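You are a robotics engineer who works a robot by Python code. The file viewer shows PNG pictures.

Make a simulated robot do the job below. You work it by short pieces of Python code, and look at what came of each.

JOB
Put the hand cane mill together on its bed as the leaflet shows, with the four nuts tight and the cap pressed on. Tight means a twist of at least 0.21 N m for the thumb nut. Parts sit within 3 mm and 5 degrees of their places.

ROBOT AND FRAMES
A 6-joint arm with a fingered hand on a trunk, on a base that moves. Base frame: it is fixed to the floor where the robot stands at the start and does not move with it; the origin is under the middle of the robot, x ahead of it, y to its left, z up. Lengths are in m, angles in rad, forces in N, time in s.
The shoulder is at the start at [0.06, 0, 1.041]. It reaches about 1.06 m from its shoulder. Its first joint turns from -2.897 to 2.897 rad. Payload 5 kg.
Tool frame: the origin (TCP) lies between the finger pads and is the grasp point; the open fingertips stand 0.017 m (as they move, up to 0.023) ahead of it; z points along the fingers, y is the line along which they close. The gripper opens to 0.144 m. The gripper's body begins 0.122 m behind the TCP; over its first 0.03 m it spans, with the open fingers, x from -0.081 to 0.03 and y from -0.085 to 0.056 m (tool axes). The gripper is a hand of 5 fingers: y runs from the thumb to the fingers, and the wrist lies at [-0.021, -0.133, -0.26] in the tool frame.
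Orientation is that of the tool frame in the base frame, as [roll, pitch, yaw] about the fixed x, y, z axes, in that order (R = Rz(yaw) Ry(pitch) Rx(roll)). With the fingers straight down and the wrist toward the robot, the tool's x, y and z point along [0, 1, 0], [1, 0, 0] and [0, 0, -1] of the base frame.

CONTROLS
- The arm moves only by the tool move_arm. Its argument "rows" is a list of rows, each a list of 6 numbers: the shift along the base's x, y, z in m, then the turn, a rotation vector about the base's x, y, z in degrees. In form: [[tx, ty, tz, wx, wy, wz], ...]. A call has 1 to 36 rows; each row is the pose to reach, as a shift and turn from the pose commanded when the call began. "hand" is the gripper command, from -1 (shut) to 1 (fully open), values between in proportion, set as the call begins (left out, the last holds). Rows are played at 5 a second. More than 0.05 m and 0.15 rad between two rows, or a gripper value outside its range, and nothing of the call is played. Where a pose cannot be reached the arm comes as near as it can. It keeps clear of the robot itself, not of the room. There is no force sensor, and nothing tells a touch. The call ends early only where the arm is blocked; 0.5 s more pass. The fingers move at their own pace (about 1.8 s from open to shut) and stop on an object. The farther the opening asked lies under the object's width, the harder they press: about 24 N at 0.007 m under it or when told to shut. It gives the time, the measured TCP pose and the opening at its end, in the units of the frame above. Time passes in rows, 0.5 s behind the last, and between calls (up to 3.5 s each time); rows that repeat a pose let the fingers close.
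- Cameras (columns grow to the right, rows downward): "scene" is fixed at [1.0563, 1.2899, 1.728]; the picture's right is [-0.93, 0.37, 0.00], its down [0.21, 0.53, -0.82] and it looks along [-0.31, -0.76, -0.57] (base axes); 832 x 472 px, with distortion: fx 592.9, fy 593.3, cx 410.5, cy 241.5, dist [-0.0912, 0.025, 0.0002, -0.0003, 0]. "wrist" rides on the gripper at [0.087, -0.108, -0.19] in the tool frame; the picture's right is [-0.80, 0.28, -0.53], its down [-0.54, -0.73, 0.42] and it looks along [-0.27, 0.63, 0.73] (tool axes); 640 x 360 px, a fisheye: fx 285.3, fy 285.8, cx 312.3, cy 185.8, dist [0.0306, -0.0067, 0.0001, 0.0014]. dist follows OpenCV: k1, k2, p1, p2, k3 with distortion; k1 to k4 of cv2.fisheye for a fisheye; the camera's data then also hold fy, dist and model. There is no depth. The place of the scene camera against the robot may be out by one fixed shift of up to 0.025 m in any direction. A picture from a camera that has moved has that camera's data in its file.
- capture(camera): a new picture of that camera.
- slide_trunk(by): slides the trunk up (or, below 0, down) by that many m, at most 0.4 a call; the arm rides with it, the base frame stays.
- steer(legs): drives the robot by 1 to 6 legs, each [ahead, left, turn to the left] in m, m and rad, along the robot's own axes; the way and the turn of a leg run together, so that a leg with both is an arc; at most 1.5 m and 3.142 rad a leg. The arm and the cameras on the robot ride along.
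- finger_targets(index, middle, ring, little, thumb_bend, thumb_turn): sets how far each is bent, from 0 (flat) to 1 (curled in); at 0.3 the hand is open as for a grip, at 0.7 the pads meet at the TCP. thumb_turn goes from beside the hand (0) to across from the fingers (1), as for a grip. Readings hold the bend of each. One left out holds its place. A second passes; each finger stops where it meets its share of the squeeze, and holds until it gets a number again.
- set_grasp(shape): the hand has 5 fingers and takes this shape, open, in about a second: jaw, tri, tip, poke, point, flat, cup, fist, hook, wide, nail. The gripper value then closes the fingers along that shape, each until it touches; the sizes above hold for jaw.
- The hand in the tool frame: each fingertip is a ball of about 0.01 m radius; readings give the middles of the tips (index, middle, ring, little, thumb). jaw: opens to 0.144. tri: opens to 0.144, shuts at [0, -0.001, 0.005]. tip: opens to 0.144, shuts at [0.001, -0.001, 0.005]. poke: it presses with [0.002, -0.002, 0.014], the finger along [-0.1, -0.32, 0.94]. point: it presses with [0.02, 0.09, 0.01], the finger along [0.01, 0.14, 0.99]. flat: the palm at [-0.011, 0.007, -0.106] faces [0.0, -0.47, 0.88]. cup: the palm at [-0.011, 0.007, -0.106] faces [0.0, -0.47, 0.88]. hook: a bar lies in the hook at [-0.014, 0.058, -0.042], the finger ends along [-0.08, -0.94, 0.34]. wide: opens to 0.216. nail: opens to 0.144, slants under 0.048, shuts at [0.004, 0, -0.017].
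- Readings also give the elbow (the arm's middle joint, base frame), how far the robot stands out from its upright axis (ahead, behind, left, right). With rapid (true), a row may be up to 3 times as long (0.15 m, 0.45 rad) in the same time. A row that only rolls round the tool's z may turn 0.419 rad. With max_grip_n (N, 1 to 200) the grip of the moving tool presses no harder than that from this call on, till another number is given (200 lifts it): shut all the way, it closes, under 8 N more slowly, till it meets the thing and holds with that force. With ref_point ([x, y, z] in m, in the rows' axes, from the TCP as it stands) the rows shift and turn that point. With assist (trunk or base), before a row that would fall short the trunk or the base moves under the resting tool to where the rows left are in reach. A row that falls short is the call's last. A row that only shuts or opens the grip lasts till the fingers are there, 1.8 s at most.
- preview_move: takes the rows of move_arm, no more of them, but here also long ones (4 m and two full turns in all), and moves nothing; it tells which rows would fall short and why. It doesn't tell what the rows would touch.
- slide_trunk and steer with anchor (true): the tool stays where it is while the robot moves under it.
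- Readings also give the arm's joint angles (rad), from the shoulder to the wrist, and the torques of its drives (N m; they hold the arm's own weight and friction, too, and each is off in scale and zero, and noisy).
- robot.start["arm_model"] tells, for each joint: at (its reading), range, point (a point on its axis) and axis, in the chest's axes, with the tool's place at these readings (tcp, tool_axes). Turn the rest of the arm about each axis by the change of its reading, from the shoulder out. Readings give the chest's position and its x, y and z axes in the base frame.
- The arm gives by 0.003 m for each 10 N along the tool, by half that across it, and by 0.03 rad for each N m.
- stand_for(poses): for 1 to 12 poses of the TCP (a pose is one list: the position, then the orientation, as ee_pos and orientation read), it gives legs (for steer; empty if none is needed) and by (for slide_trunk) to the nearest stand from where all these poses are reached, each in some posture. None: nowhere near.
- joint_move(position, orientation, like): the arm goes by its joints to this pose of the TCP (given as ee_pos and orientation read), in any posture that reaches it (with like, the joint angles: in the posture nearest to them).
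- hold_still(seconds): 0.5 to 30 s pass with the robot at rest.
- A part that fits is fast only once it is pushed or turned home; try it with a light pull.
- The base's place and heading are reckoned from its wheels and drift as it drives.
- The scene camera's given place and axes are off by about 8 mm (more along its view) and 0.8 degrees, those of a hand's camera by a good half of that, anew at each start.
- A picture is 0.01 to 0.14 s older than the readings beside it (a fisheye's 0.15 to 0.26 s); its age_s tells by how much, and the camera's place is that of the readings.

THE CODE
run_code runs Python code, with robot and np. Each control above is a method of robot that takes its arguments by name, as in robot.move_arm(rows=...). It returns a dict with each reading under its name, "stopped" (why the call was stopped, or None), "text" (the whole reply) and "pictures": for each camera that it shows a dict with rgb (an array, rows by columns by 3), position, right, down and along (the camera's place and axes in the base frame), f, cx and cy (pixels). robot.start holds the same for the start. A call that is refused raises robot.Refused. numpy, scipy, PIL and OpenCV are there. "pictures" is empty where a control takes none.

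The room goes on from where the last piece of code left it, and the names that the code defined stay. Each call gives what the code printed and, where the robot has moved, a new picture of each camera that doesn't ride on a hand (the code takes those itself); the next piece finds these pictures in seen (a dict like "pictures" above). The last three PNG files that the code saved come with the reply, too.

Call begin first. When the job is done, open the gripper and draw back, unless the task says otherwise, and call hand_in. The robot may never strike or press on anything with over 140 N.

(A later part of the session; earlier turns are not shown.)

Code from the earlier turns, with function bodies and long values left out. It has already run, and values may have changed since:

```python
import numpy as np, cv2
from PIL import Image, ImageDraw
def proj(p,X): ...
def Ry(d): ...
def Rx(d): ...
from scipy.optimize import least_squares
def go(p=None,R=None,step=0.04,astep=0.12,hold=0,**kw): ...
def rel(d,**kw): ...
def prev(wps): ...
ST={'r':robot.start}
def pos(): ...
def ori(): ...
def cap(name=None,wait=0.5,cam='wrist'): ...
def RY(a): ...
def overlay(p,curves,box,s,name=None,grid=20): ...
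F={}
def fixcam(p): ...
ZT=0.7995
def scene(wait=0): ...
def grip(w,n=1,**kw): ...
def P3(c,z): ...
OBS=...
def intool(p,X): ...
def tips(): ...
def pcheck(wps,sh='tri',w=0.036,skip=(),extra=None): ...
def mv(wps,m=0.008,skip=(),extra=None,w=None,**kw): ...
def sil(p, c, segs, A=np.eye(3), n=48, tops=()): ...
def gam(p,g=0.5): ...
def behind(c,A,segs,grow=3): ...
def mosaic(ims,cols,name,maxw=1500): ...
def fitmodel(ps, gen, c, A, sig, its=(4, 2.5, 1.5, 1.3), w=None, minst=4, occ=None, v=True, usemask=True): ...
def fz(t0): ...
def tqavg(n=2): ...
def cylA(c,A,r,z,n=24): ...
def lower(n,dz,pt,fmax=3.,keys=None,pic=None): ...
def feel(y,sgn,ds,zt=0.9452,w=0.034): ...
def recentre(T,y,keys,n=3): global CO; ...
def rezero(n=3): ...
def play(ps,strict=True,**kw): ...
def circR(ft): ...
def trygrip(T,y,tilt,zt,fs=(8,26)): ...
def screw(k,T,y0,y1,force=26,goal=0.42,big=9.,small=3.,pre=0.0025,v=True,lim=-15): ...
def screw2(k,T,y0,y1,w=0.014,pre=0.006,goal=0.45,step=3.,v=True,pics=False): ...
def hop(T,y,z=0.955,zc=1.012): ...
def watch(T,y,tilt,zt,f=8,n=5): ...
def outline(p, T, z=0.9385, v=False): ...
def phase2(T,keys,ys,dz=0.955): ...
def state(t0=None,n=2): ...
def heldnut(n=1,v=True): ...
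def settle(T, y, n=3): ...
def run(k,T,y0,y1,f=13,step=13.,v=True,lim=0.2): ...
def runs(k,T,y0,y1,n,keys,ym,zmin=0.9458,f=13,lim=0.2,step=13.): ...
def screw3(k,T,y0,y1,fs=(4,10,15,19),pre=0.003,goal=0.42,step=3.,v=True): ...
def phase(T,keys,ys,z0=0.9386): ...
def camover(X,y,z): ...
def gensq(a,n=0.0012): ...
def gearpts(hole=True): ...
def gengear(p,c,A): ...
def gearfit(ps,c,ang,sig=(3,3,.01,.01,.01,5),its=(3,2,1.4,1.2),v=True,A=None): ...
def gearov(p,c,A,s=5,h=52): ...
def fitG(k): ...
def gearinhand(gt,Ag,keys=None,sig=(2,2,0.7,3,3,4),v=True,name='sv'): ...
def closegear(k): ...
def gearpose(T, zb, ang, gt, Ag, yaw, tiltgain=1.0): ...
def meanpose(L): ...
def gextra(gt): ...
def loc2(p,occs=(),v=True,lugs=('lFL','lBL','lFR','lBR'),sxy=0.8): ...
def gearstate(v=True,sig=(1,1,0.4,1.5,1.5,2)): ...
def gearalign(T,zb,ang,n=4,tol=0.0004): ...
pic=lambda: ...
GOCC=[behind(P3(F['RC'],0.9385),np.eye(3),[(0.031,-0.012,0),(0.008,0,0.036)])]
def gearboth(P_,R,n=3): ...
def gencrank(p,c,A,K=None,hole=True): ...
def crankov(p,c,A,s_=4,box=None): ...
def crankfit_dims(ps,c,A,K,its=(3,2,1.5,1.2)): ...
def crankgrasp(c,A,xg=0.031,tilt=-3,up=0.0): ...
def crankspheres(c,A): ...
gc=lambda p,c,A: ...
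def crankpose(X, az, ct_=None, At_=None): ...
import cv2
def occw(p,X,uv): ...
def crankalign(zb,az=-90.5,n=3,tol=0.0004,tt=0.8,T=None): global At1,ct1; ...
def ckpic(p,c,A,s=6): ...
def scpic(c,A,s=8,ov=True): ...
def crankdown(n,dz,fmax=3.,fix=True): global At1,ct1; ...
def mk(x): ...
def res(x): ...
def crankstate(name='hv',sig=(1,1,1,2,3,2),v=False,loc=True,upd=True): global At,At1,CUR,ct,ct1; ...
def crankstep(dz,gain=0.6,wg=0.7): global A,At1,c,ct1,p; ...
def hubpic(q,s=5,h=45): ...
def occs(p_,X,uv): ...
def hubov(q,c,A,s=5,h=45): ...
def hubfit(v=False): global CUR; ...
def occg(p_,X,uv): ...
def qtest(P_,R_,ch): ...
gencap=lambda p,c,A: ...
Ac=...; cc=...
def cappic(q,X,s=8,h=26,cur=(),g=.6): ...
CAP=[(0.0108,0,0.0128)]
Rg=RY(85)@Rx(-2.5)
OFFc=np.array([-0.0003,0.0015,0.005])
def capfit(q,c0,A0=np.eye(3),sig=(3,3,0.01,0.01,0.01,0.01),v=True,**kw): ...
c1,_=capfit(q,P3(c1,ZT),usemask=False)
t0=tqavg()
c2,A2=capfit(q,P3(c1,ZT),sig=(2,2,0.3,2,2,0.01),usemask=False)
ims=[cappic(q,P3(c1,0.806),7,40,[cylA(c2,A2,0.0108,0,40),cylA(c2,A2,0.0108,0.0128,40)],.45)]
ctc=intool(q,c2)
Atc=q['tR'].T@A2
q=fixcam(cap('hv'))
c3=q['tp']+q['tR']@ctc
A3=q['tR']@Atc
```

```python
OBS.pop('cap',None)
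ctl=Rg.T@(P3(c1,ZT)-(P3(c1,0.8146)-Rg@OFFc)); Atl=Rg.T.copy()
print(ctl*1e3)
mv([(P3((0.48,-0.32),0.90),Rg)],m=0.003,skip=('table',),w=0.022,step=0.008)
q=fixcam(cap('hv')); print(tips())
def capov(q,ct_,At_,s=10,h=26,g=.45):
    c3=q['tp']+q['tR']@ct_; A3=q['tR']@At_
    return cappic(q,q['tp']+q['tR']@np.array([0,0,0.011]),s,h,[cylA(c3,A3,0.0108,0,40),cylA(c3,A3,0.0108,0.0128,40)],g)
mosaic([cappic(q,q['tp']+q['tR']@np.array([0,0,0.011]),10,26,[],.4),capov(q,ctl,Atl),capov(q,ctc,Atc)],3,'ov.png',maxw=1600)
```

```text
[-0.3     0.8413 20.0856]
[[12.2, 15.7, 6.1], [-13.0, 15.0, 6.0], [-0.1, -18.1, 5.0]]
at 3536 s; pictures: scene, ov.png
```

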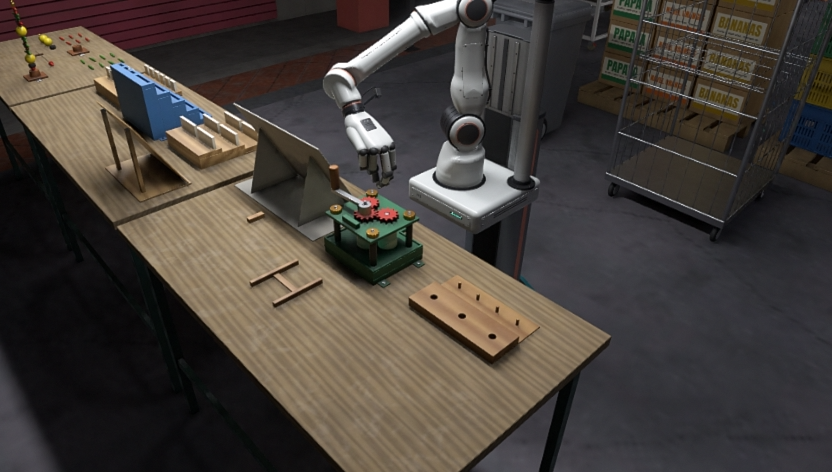

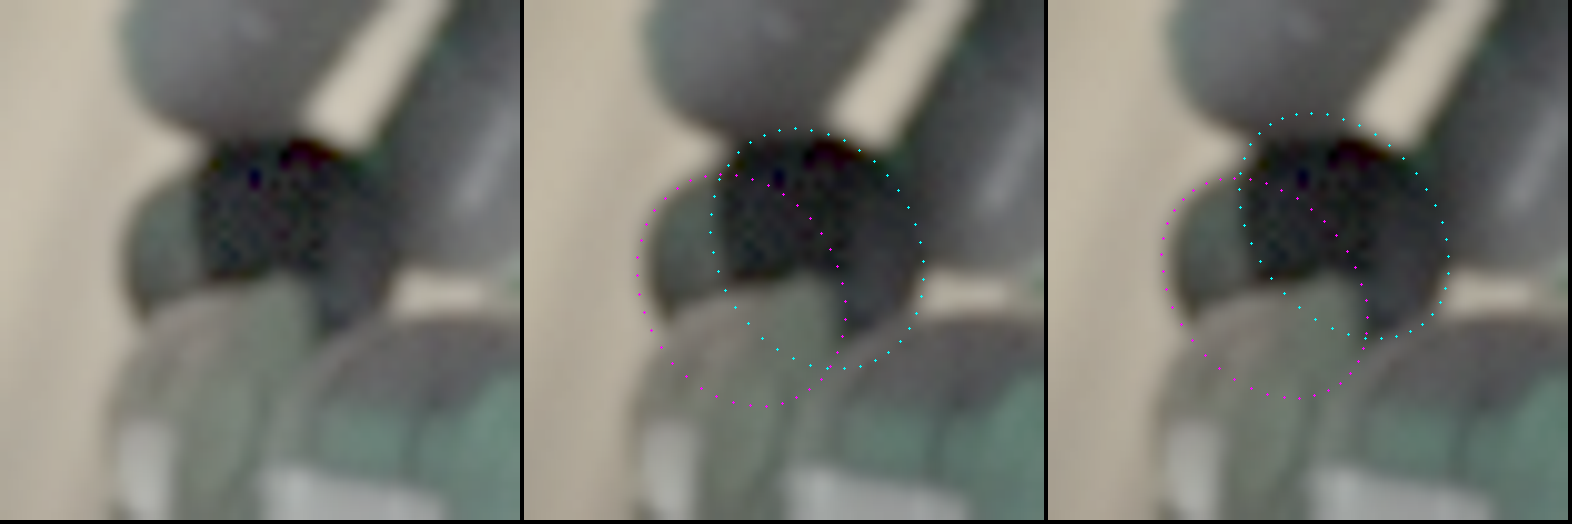

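```python
R0=RY(0)@Rx(-2.5)
EXc=np.array([[0,0.001,0.0135,0.0125]])
W=[(P3((0.50,-0.27),1.02),Rg),(P3((0.58,-0.19),1.04),RY(50)@Rx(-2.5)),(P3((0.65,-0.16),1.03),RY(10)@Rx(-2.5)),(P3(F['RC'],1.012),R0)]
print(pcheck(W,'tri',0.022,(),EXc)); print(prev(W)[:40])
mv(W,m=0.008,w=0.022,extra=EXc,step=0.015,astep=0.08)
rezero()
q=fixcam(cap('hv')); print(tips(),circR(tips()))
sc=scene()
def scz(sc,X,s=12,h=20,cur=(),g=.55):
    uv=proj(sc,X); return overlay(gam(sc,g),list(cur),(int(uv[0]-h),int(uv[1]-h),int(uv[0]+h),int(uv[1]+h)),s,grid=0)
c3=q['tp']+q['tR']@ctl; A3=q['tR']@Atl
mosaic([cappic(q,q['tp']+q['tR']@np.array([0,0,0.02]),7,40,[],.45),capov(q,ctl,Atl),scz(sc,c3,13,20),scz(sc,c3,13,20,[cylA(c3,A3,0.0108,0,24),cylA(c3,A3,0.0108,0.0128,24)])],2,'ov.png')
```

```text
((0.0111, 'RCs'), 0.0, 0.133, 0.7, 2.27, array([-0.28, -0.26,  0.  ,  2.13, -0.49,  0.73,  0.27]))
every row is in reach
fingertips at the 
rezero [ 0.4 -0.6 -0.1] [-0.08 -0.26 -0.33]
[[12.4, 14.3, 6.3], [-12.2, 15.0, 5.1], [0.8, -18.3, 5.7]] (array([-0.3,  0.5]), 18.8)
at 3546 s; pictures: scene, ov.png
```

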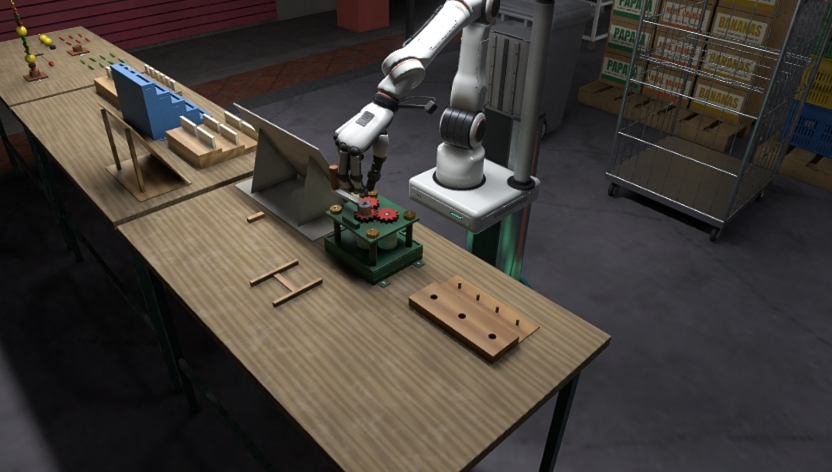

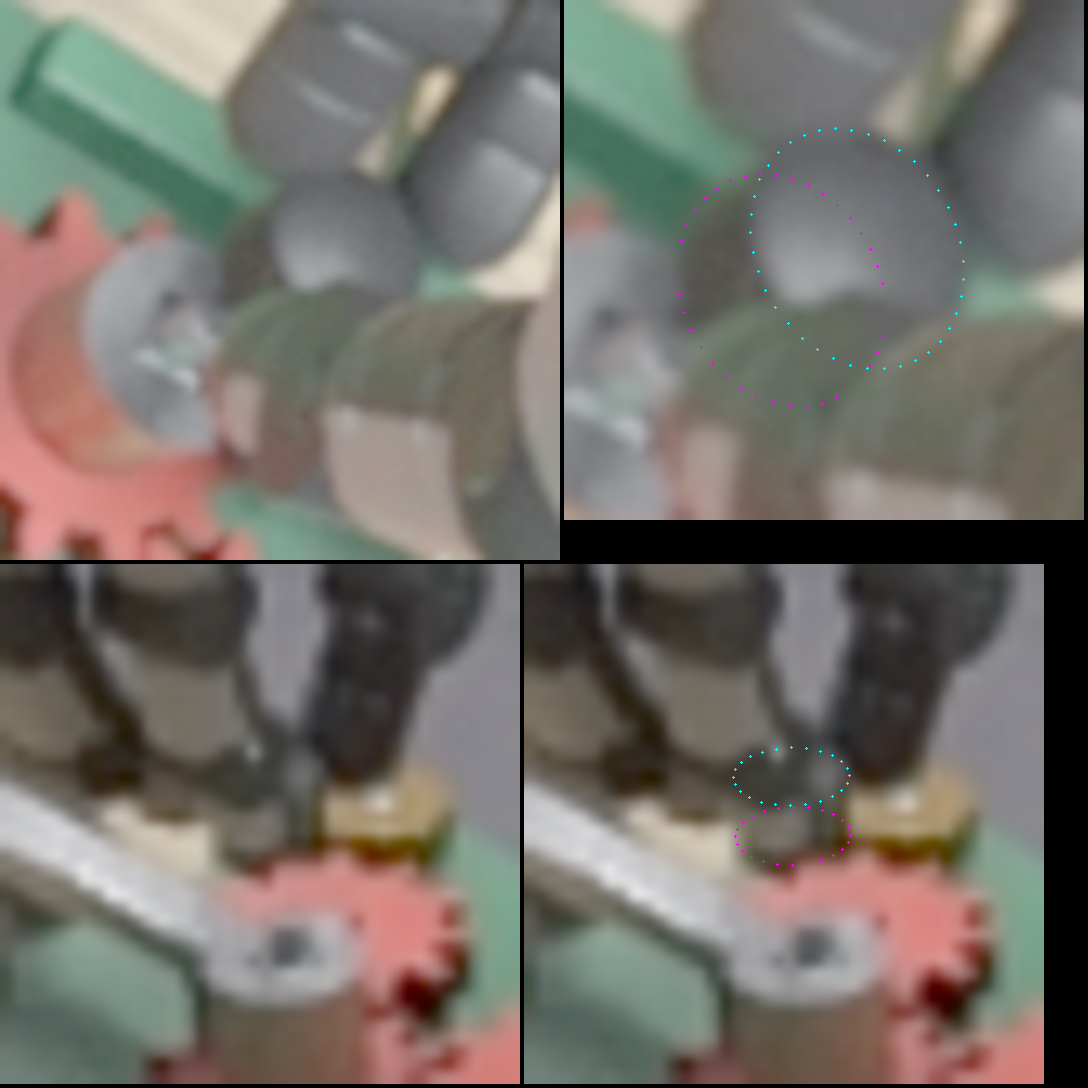

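```python
cp=proj(q,q['tp']+q['tR']@np.array([0,0,0.011])); print(cp)
o=np.array([int(cp[0]-26),int(cp[1]-26)])
TH=np.array([(100,335),(190,300),(290,278),(325,322),(400,305),(520,305),(520,520),(90,520)],np.float32)/10+o-0.5
FG=[np.array([(150,0),(330,0),(320,140),(210,160),(150,100)],np.float32)/10+o-0.5,np.array([(345,140),(420,0),(520,0),(520,270),(400,265),(385,190)],np.float32)/10+o-0.5]
def occc(p_,X,uv): return np.array([any(cv2.pointPolygonTest(P_.astype(np.float32),(float(a),float(b)),False)>=0 for P_ in [TH]+FG[1:]) for a,b in uv],bool)
gencap2=lambda p,c,A:sil(p,c,CAP,A,n=60,tops=[(CAP[0][0],CAP[0][2])])
def capstate(v=True,sig=(0.6,0.6,0.8,3,3,0.01),loc=True):
    q=fixcam(cap('hv'))
    if loc: q=loc2(q,[behind(q['tp']+q['tR']@ctl,np.eye(3),[(0.013,0,0.013)]),behind(P3(F['RC'],0.965),np.eye(3),[(0.016,-0.025,0.01)])]+GOCC,v=v)
    # fit about the top centre, which the fingertips pin down
    gen=lambda p,c,A:sil(p,c,[(CAP[0][0],-CAP[0][2],0)],A,n=60,tops=[(CAP[0][0],0)])
    c,A=fitmodel(q,gen,q['tp']+q['tR']@ctt,q['tR']@Atl,sig,its=(2,1.4,1.2),occ=occc,usemask=False,v=False,minst=2.5)[:2]
    b=c-A[:,2]*CAP[0][2]
    print('cap top in tool',(intool(q,c)*1e3).round(1),'bottom',b,'off',((F['RC'][:2]-b[:2])*1e3).round(1),'tilt',(A[:2,2]*57.3).round(1),circR(tips()))
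    return q,b,A
ctt=np.array([0.1,1.0,7.0])*1e-3
ims=[]
for i in range(3):
    q,b,A3=capstate(); ims.append(capov(q,intool(q,b),q['tR'].T@A3)); rel([0,0,-0.003])
mosaic(ims,3,'ov.png',maxw=1600)
```

```text
[304.0821 247.5501]
  loc [-0.66 -0.39  0.02] {'lFL': 0.13, 'BL': 0.05, 'FL': 0.08}
cap top in tool [0.2 1.3 5.6] bottom [ 0.6678 -0.1604  0.9937] off [-1.2  1. ] tilt [4.  0.4] (array([-0.3,  0.5]), 18.8)
  loc [-0.75  0.01 -0.07] {'lFL': 0.2, 'BL': 0.31, 'FL': 0.29}
cap top in tool [0.3 1.2 5.5] bottom [ 0.6671 -0.1606  0.991 ] off [-0.5  1.2] tilt [3.9 0.6] (array([-0.3,  0.5]), 18.8)
  loc [ 0.41 -0.89  0.04] {'lFL': 0.36, 'lBL': 0.3, 'BL': 0.14, 'FL': 0.21}
cap top in tool [-0.2  1.1  5.8] bottom [ 0.6678 -0.16    0.9873] off [-1.2  0.6] tilt [ 1.4 -1.6] (array([-0.3,  0.5]), 18.8)
at 3549 s; pictures: scene, ov.png
```

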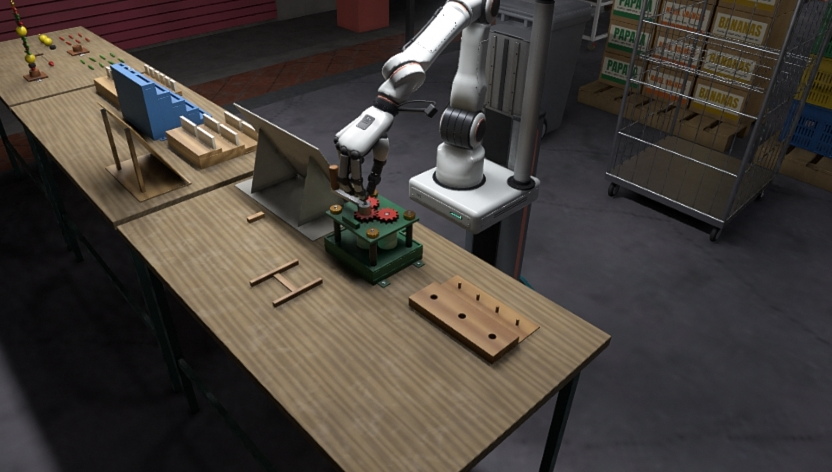

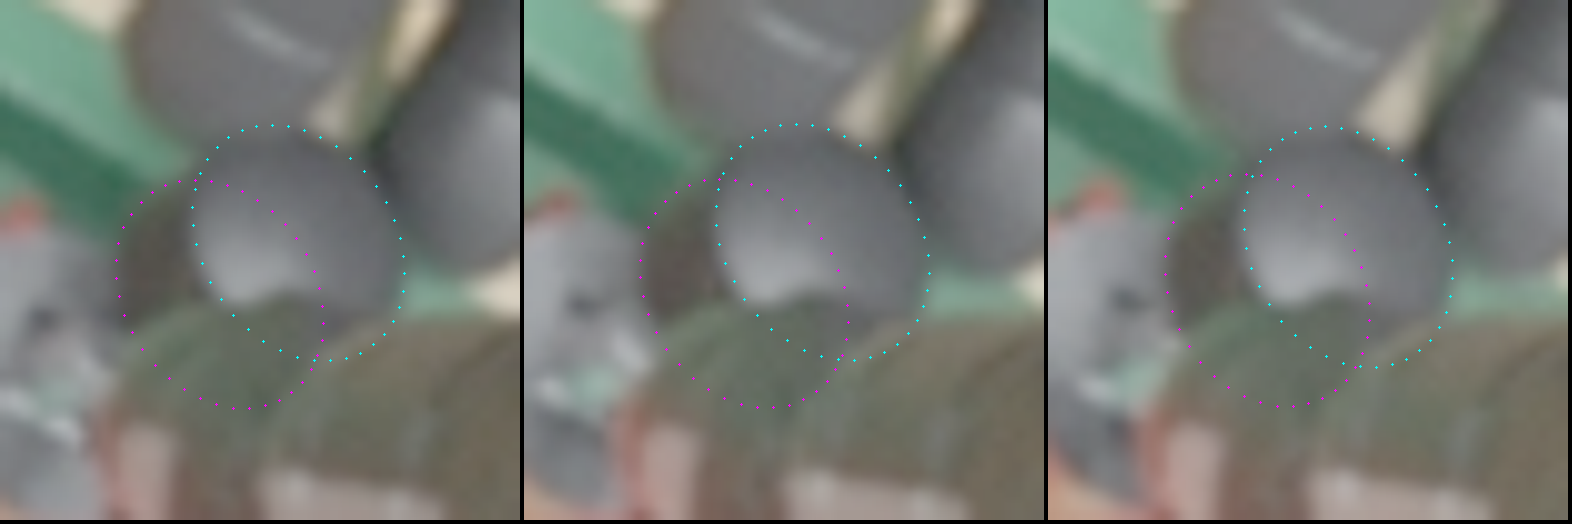

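```python
ctt=np.array([0.1,1.2,5.8])*1e-3
Atl=R0.T@Ry(2.5); ctl=ctt-Atl[:,2]*CAP[0][2]; print(ctl*1e3)
R1=Ry(-2.5)@R0
def capalign(zb,n=4,tol=0.0004,T=None):
    T=F['RC'] if T is None else T
    for i in range(n):
        q,b,A3=capstate(sig=(0.4,0.4,0.4,1.2,1.2,0.01),v=False); e=P3(T,zb)-b
        if np.hypot(*e[:2])<tol and abs(e[2])<0.0009: break
        if i<n-1: rel(e*(1 if np.linalg.norm(e)>0.002 else 0.7),step=0.003)
    return q,b,A3
X=ST['p']+ST['R']@ctl; go(X+[-0.0008,0.0008,-0.003]-R1@ctl,R1,step=0.003)
q,b,A3=capalign(0.9768,n=5)
sc=scene()
mosaic([cappic(q,q['tp']+q['tR']@np.array([0,0,0.02]),8,35,[cylA(b,A3,0.0108,0,40),cylA(P3(F['RC'],0.965),np.eye(3),0.015,0,40),cylA(P3(F['RC'],0.9737),np.eye(3),0.0038,0,12)],.5),scz(sc,b,14,20)],2,'ov.png')
```

```text
[ 0.1     0.0844 18.5513]
cap top in tool [-0.9  0.9  5.8] bottom [ 0.6655 -0.16    0.9822] off [1.1 0.6] tilt [ 0.8 -2.2] (array([-0.9,  0.2]), 18.6)
cap top in tool [-0.3  1.1  5.7] bottom [ 0.6678 -0.1593  0.9767] off [-1.2 -0.1] tilt [ 0.4 -0.3] (array([0.1, 1. ]), 18.7)
cap top in tool [0.  1.3 5.7] bottom [ 0.667  -0.1588  0.9771] off [-0.4 -0.6] tilt [ 0.5 -0.5] (array([0.1, 0.7]), 18.9)
cap top in tool [-0.1  1.2  5.7] bottom [ 0.6669 -0.1586  0.9767] off [-0.3 -0.8] tilt [-0.6 -1.3] (array([0.1, 0.7]), 18.9)
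cap top in tool [-0.2  1.2  5.7] bottom [ 0.6662 -0.1604  0.9769] off [0.4 1. ] tilt [ 0.3 -1.8] (array([0.1, 0.8]), 18.8)
at 3554 s; pictures: scene, ov.png
```

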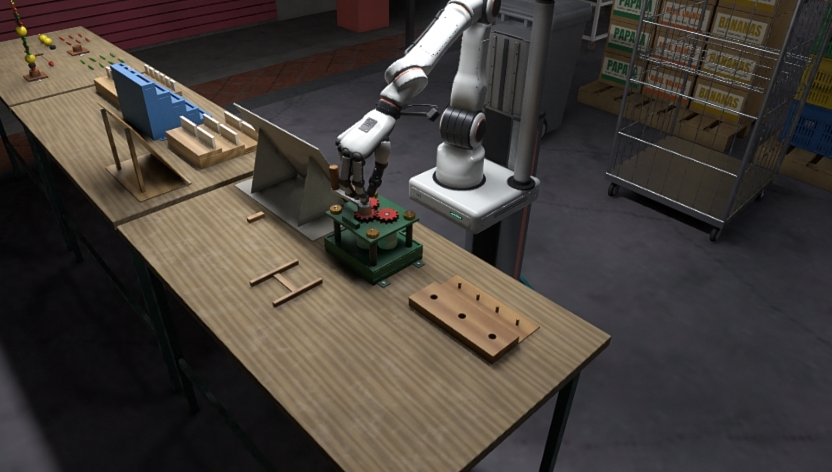

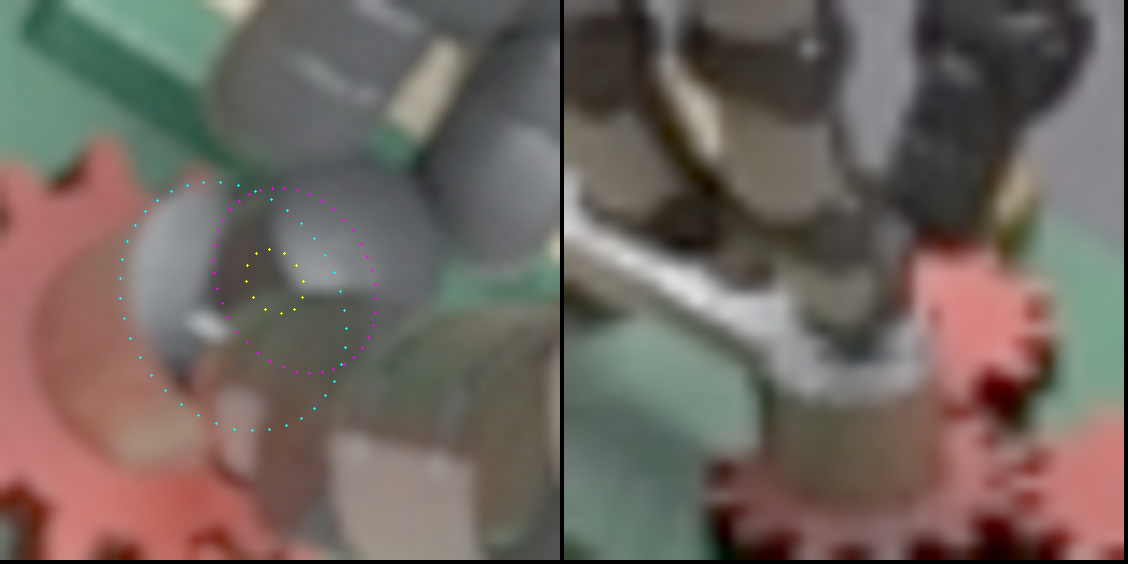

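```python
def capstep(dz,gain=0.45):
    global q,b,A3
    e=P3(F['RC'],b[2])-b
    rel(e*gain+[0,0,-dz]); f=fz(t0)
    q,b,A3=capstate(sig=(0.5,0.5,0.8,2.5,2.5,0.01),v=False); print('    f %.1f  tcp z %.4f'%(f,q['tp'][2]))
    return f
t0=tqavg(); ims=[]
for i in range(8):
    f=capstep(0.0007); ims.append(capov(q,intool(q,b),q['tR'].T@A3,7))
    if f>1.6 or np.hypot(*A3[:2,2])>0.1: break
mosaic(ims,4,'ov.png')
```

```text
cap top in tool [-0.2  1.1  5.6] bottom [ 0.666  -0.159   0.9767] off [ 0.6 -0.4] tilt [-0.8 -2.2] (array([0.1, 0.8]), 18.8)
    f 0.4  tcp z 0.9950
cap top in tool [-0.2  1.1  5.5] bottom [ 0.6671 -0.1592  0.9751] off [-0.5 -0.2] tilt [-0.3 -1.6] (array([0.1, 0.8]), 18.8)
    f -0.5  tcp z 0.9933
cap top in tool [-0.1  1.1  5.4] bottom [ 0.6667 -0.1593  0.9747] off [-0.1 -0.1] tilt [-0.2 -1.7] (array([0.1, 0.8]), 18.8)
    f -0.5  tcp z 0.9927
cap top in tool [-0.2  1.2  5.6] bottom [ 0.6664 -0.1596  0.9737] off [0.2 0.2] tilt [ 0.2 -1.2] (array([0.1, 0.8]), 18.8)
    f -0.3  tcp z 0.9920
cap top in tool [-0.3  1.1  5.6] bottom [ 0.6662 -0.1595  0.9732] off [0.4 0.1] tilt [-0.2 -1.9] (array([0.1, 0.8]), 18.8)
    f -0.5  tcp z 0.9915
cap top in tool [-0.9 -1.5  5.3] bottom [ 0.6645 -0.1574  0.974 ] off [ 2.1 -2. ] tilt [ -1.4 -14.5] (array([-2.5,  2.2]), 16.6)
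    f 1.0  tcp z 0.9917
at 3561 s; pictures: scene, ov.png
```

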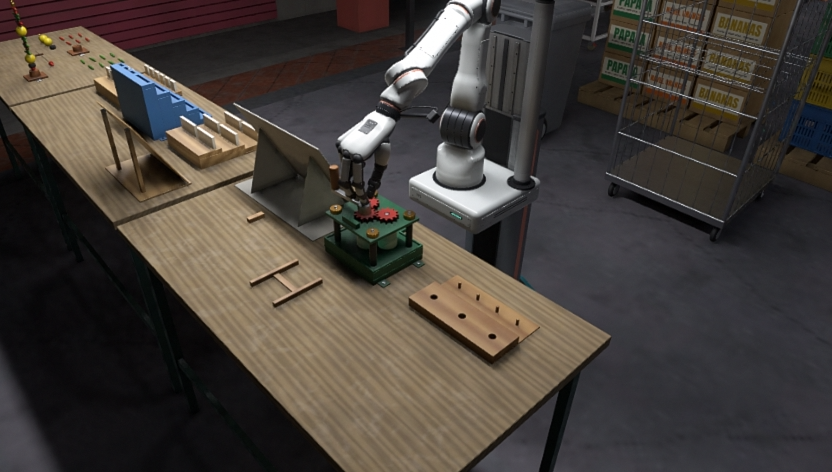

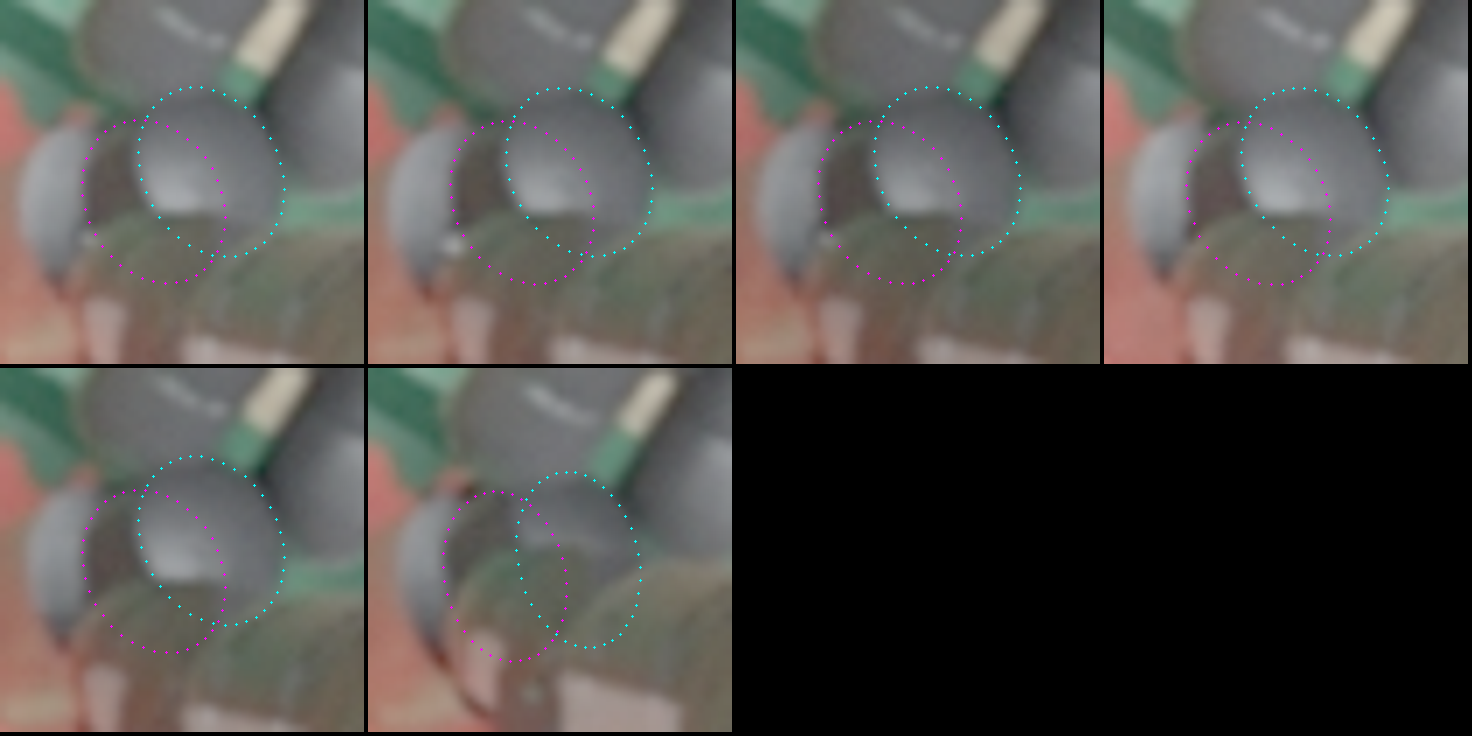

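```python
q=fixcam(cap('hv')); q=loc2(q,[behind(q['tp']+q['tR']@ctl,np.eye(3),[(0.013,0,0.013)]),behind(P3(F['RC'],0.965),np.eye(3),[(0.016,-0.025,0.01)])]+GOCC); sc=scene(); print(tips(),circR(tips()),ST['r']['width'],fz(t0))
ft=np.array(ST['r']['fingertips'])[[0,1,4]]@q['tR'].T+q['tp']; print(((ft-P3(F['RC'],0.965))*1e3).round(1))
X0=P3(F['RC'],0.975)
def lv(z): return [cylA(P3(F['RC'],z),np.eye(3),0.0108,0,40),cylA(P3(F['RC'],z),np.eye(3),0.0108,0.0128,40)]
mosaic([cappic(q,X0,11,27,[],.45),cappic(q,X0,11,27,lv(0.9695),.45),scz(sc,X0,16,18),scz(sc,X0,16,18,lv(0.9695))],2,'ov.png')
```

```text
loc [-0.08  0.23 -0.18] {'lFL': 0.15, 'BL': 0.21, 'FL': 0.31}
[[11.2, 11.6, 5.2], [-12.9, 15.1, 5.3], [-0.1, -14.2, 4.2]] (array([-2.5,  2.2]), 16.6) 0.0086 1.6517355689318582
[[ 10.4  10.8  22.4]
 [ 14.  -13.3  22.6]
 [-15.3  -0.6  21.3]]
at 3562 s; pictures: scene, ov.png
```

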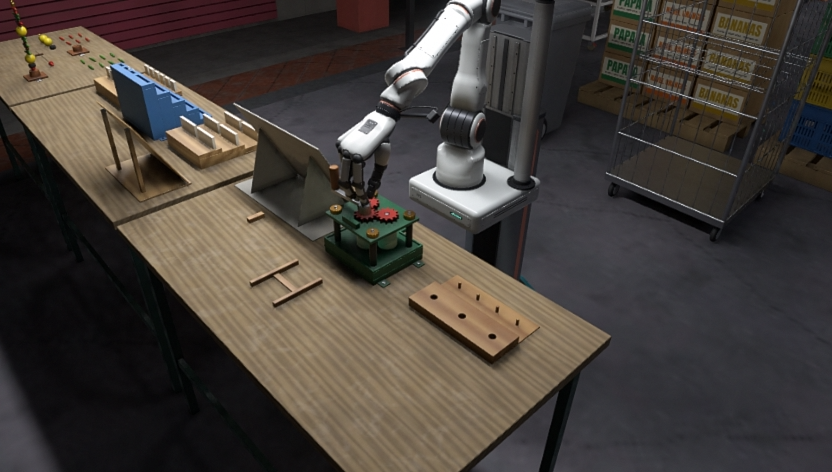

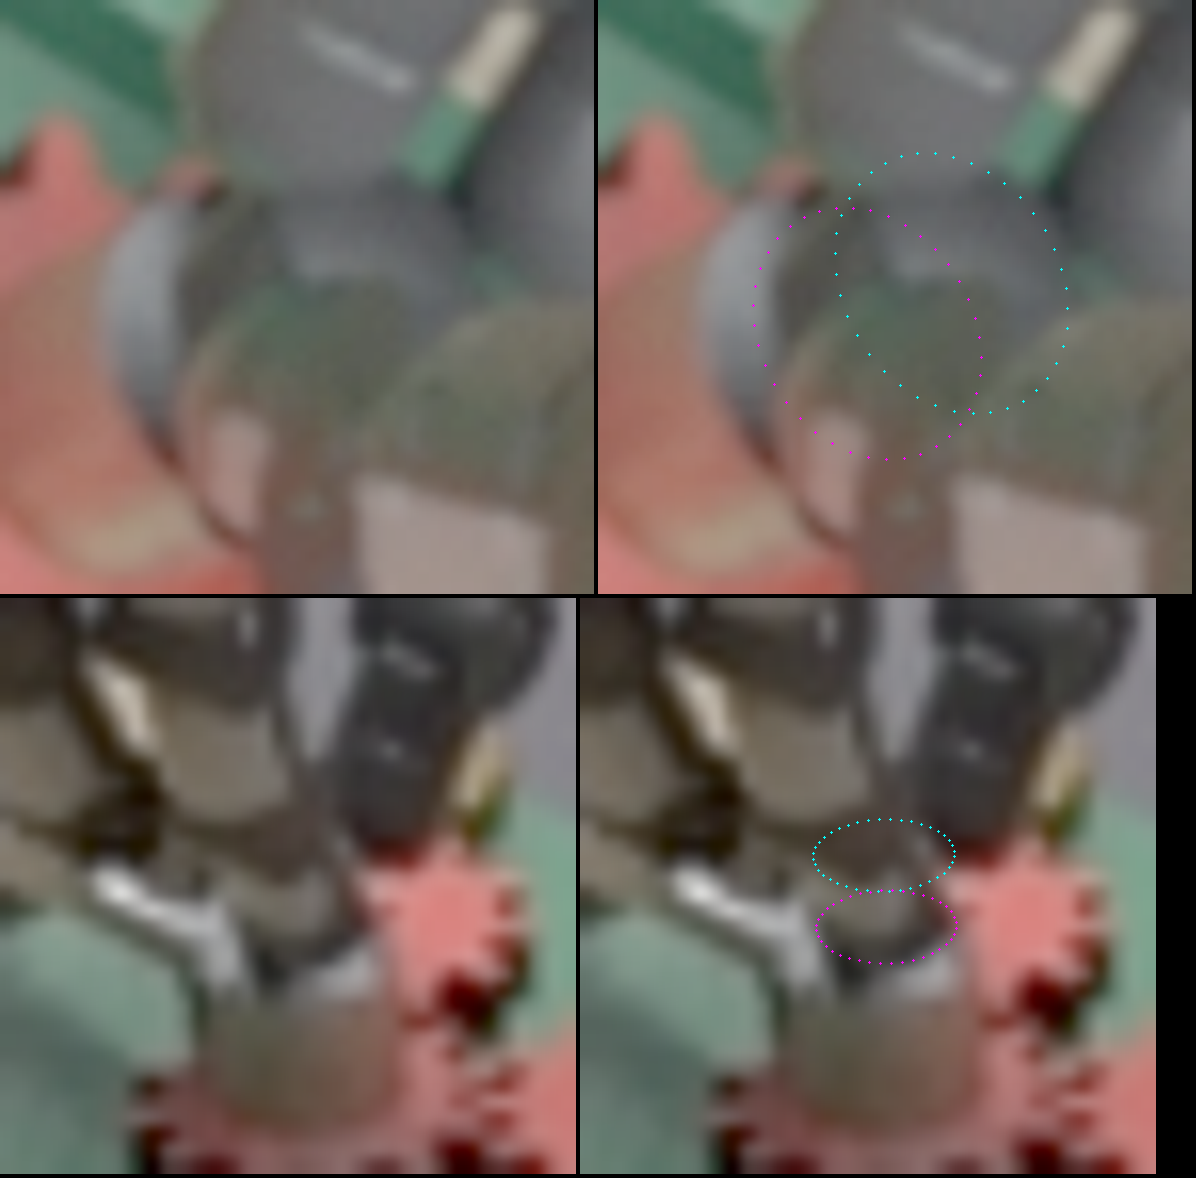

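```python
uv=proj(q,X0); o2=np.array([int(uv[0]-27),int(uv[1]-27)])
TH2=np.array([(165,400),(215,335),(290,285),(400,280),(425,335),(500,305),(594,295),(594,594),(200,594)],np.float32)/11+o2-0.5
FG2=[np.array([(190,0),(420,0),(400,180),(240,185),(195,120)],np.float32)/11+o2-0.5,np.array([(450,190),(520,0),(594,0),(594,290),(520,270)],np.float32)/11+o2-0.5]
def occc2(p_,X,uv): return np.array([any(cv2.pointPolygonTest(P_.astype(np.float32),(float(a),float(b)),False)>=0 for P_ in [TH2]+FG2) for a,b in uv],bool)
ims=[]
for z0,ty,tx in [(0.9695,0,0),(0.9695,10,0),(0.967,10,0),(0.972,15,0),(0.9695,15,-8),(0.966,0,0)]:
    A0=Rx(ty)@Ry(tx); c0=P3(F['RC'],z0)
    c_,A_=fitmodel(q,gencap2,c0,A0,(0.7,0.7,3,8,8,0.01),its=(3,2,1.4,1.2),occ=occc2,usemask=False,v=True,minst=2)[:2]
    T_=c_+A_[:,2]*0.0128; L=(ft-T_)@A_; print('   tilt',(A_[:2,2]*57.3).round(1),'ball-edge dist',(np.hypot(np.hypot(L[:,0],L[:,1])-0.0108,np.maximum(L[:,2],0))*1e3).round(1),(L[:,2]*1e3).round(1))
    ims.append(cappic(q,X0,8,27,[cylA(c_,A_,0.0108,0,40),cylA(c_,A_,0.0108,0.0128,40)],.5))
mosaic(ims,3,'ov.png')
rg=q['rgb'][o2[1]:o2[1]+54,o2[0]:o2[0]+54].astype(float); rg=np.clip((rg-10)/90,0,1)**0.8*255
Image.fromarray(rg.astype(np.uint8)).resize((864,864),Image.BICUBIC).save('w.png')
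```

```text
fit [ 0.6666 -0.1597  0.9712] rot [-2.12 -0.88  0.  ] res 0.27 n 37
   tilt [-0.9  2.1] ball-edge dist [5.6 9.3 5. ] [3.7 2.9 2.6]
  fit [ 0.6671 -0.1574  0.9711] rot [14.79  4.33 -0.38] res 0.34 n 35
   tilt [  4.2 -14.6] ball-edge dist [4.9 9.5 6.3] [1.4 8.  1.3]
  fit [ 0.6671 -0.1574  0.9712] rot [14.99  4.33 -0.38] res 0.33 n 35
   tilt [  4.2 -14.8] ball-edge dist [4.9 9.5 6.3] [1.3 8.  1.3]
  fit [ 0.6668 -0.1572  0.9716] rot [15.03  4.53 -0.6 ] res 0.35 n 35
   tilt [  4.4 -14.9] ball-edge dist [4.8 9.5 5.9] [1.  7.7 0.9]
  fit [ 0.6668 -0.1563  0.9724] rot [23.3  -5.46 -1.95] res 0.20 n 34
   tilt [ -5.7 -22.5] ball-edge dist [6.4 9.6 4.5] [-3.1  6.2  2.9]
  fit [ 0.6664 -0.1615  0.9645] rot [-5.44  0.78 -0.  ] res 0.29 n 42
   tilt [0.8 5.4] ball-edge dist [12.1 12.6 10. ] [11.4  9.4  8.9]
at 3562 s; pictures: ov.png, w.png
```

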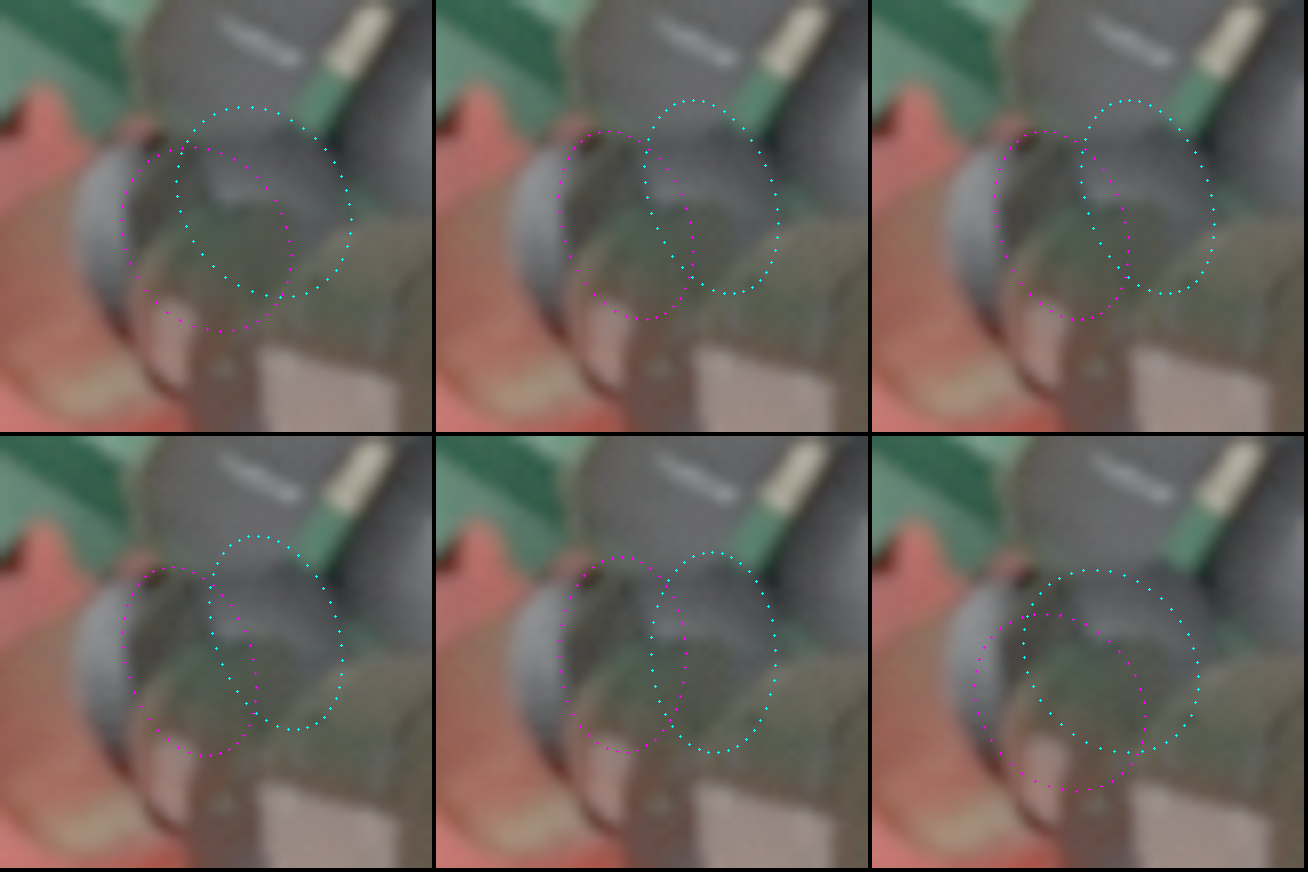

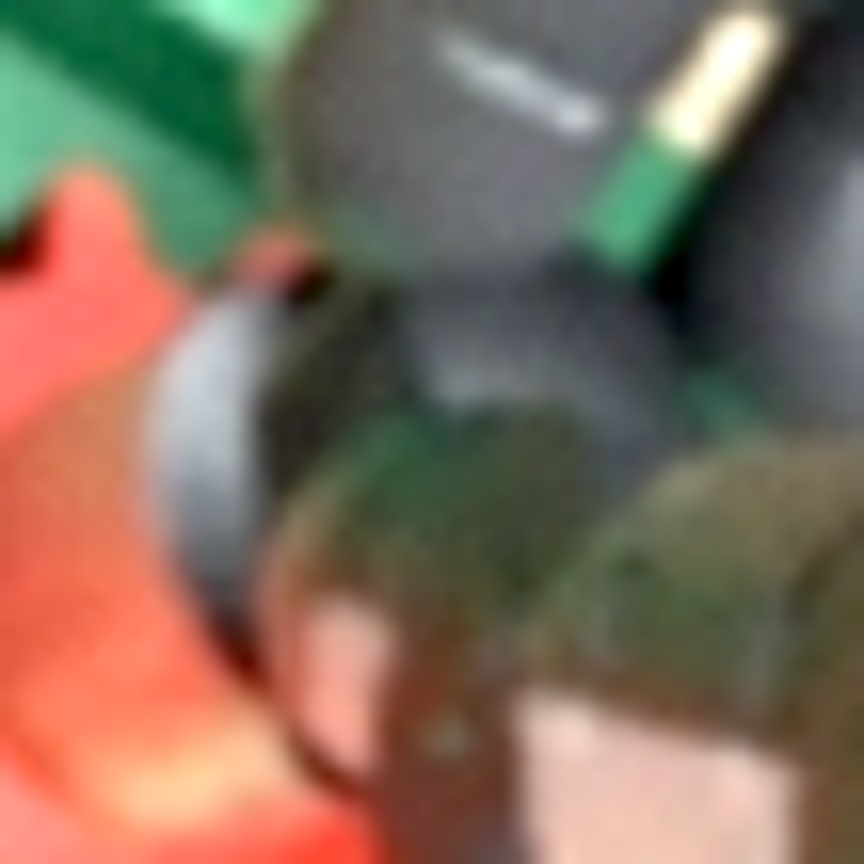

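```python
PB=np.array([(258,490),(254,440),(262,385),(285,335),(322,295)])/16-0.5+o2
PT=np.array([(403,320),(415,365),(440,405),(600,283),(655,335),(688,400)])/16-0.5+o2
def d2c(P_,X): 
    uv=proj(q,X); return np.array([np.min(np.linalg.norm(uv-p_,axis=1)) for p_ in P_])
def balld(c_,A_):
    L=(ft-c_)@A_; dr=np.hypot(L[:,0],L[:,1])-0.0108; dz=np.maximum(L[:,2]-0.0128,0); return np.hypot(np.maximum(dr,0),dz)
def mkc(x): return P3(F['RC'],0.97)+x[:3]*1e-3, Rx(x[3])@Ry(x[4])
ims=[]
for x0 in ([0,0,0,15,-10],[0,0,-3,10,0],[0,2,2,25,-10],[0,0,0,5,-20]):
    def res(x):
        c_,A_=mkc(x); bd=balld(c_,A_)*1e3
        return np.r_[d2c(PB,cylA(c_,A_,0.0108,0,400))/0.4,d2c(PT,cylA(c_,A_,0.0108,0.0128,400))/0.5,(bd[[0,2]]-8.0)/0.8,min(bd[1]-8.0,0)/0.8,x[:2]/4]
    s=least_squares(res,np.array(x0,float),diff_step=None,x_scale=[1,1,1,5,5],method='trf',jac='3-point')
    c_,A_=mkc(s.x); print(s.x.round(1),'cost %.1f'%s.cost,'tilt',(A_[:2,2]*57.3).round(1),(balld(c_,A_)*1e3).round(1),'lowest',cylA(c_,A_,0.0108,0)[:,2].min().round(4))
    ims.append(cappic(q,X0,8,27,[cylA(c_,A_,0.0108,0,40),cylA(c_,A_,0.0108,0.0128,40)],.5))
mosaic(ims,2,'ov.png')
```

```text
[ 0.8 -0.5 -1.6 10.8  8.4] cost 7.0 tilt [  8.3 -10.6] [ 7.4 10.5  8.3] lowest 0.9659
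[ 0.8 -0.4 -1.5 10.2  9.4] cost 7.0 tilt [  9.4 -10. ] [ 7.3 10.5  8.5] lowest 0.9659
[ 0.8 -0.4 -1.6 10.5  9. ] cost 6.9 tilt [  8.9 -10.3] [ 7.4 10.5  8.4] lowest 0.9659
[ 0.8 -0.4 -1.6 10.5  9. ] cost 6.9 tilt [  8.9 -10.3] [ 7.4 10.5  8.4] lowest 0.9659
at 3562 s; pictures: ov.png
```

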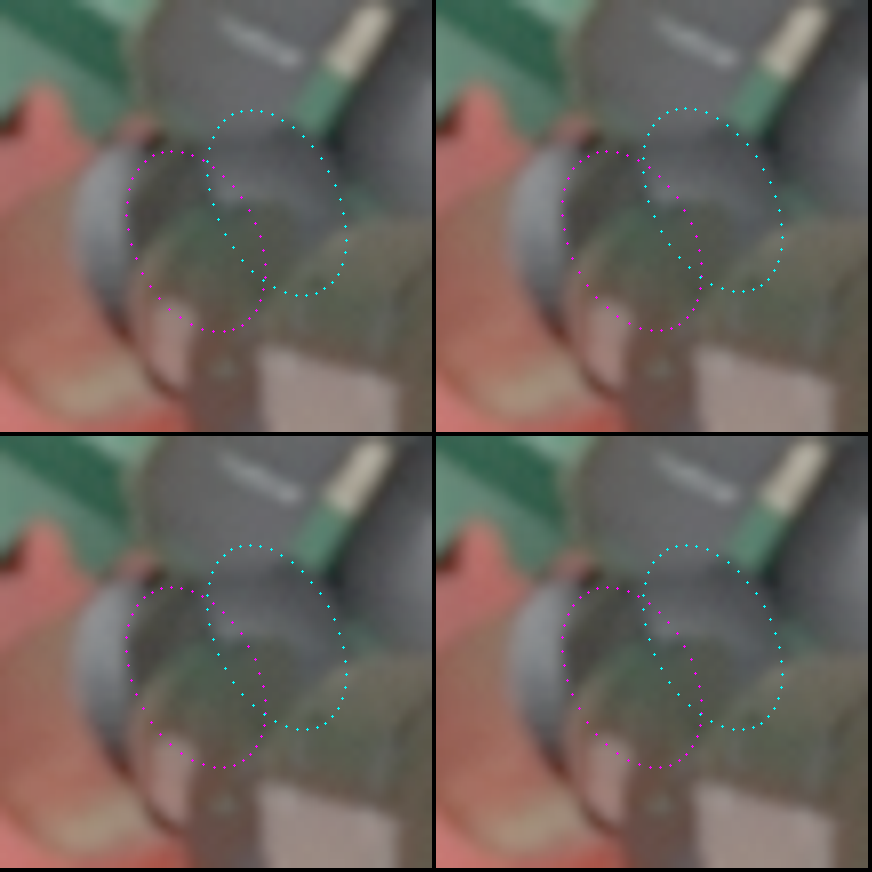

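```python
grip(0,n=1,max_grip_n=3); print(tips())
grip(0.016,n=2); print(tips()); qa=fixcam(cap('hv'))
grip(0.034,n=3); print(tips())
q=fixcam(cap('hv')); q=loc2(q,[behind(P3(F['RC'],0.965),np.eye(3),[(0.016,-0.025,0.016)])]+GOCC); sc=scene()
mosaic([cappic(qa,X0,11,27,[],.45),cappic(q,X0,11,27,lv(0.968),.45),scz(sc,X0,16,18),cappic(q,X0,11,27,[],.45)],2,'ov.png')
```

```text
[[11.2, 11.7, 5.4], [-12.9, 15.1, 5.3], [0.0, -14.1, 2.4]]
[[11.9, 17.2, 4.8], [-12.1, 16.9, 4.6], [0.6, -17.7, 4.3]]
[[12.7, 27.1, 4.8], [-13.9, 27.4, 4.8], [-0.1, -27.5, 4.5]]
  loc [-0.17  0.2  -0.15] {'lFL': 0.17, 'BL': 0.28, 'FL': 0.44}
at 3566 s; pictures: scene, ov.png
```

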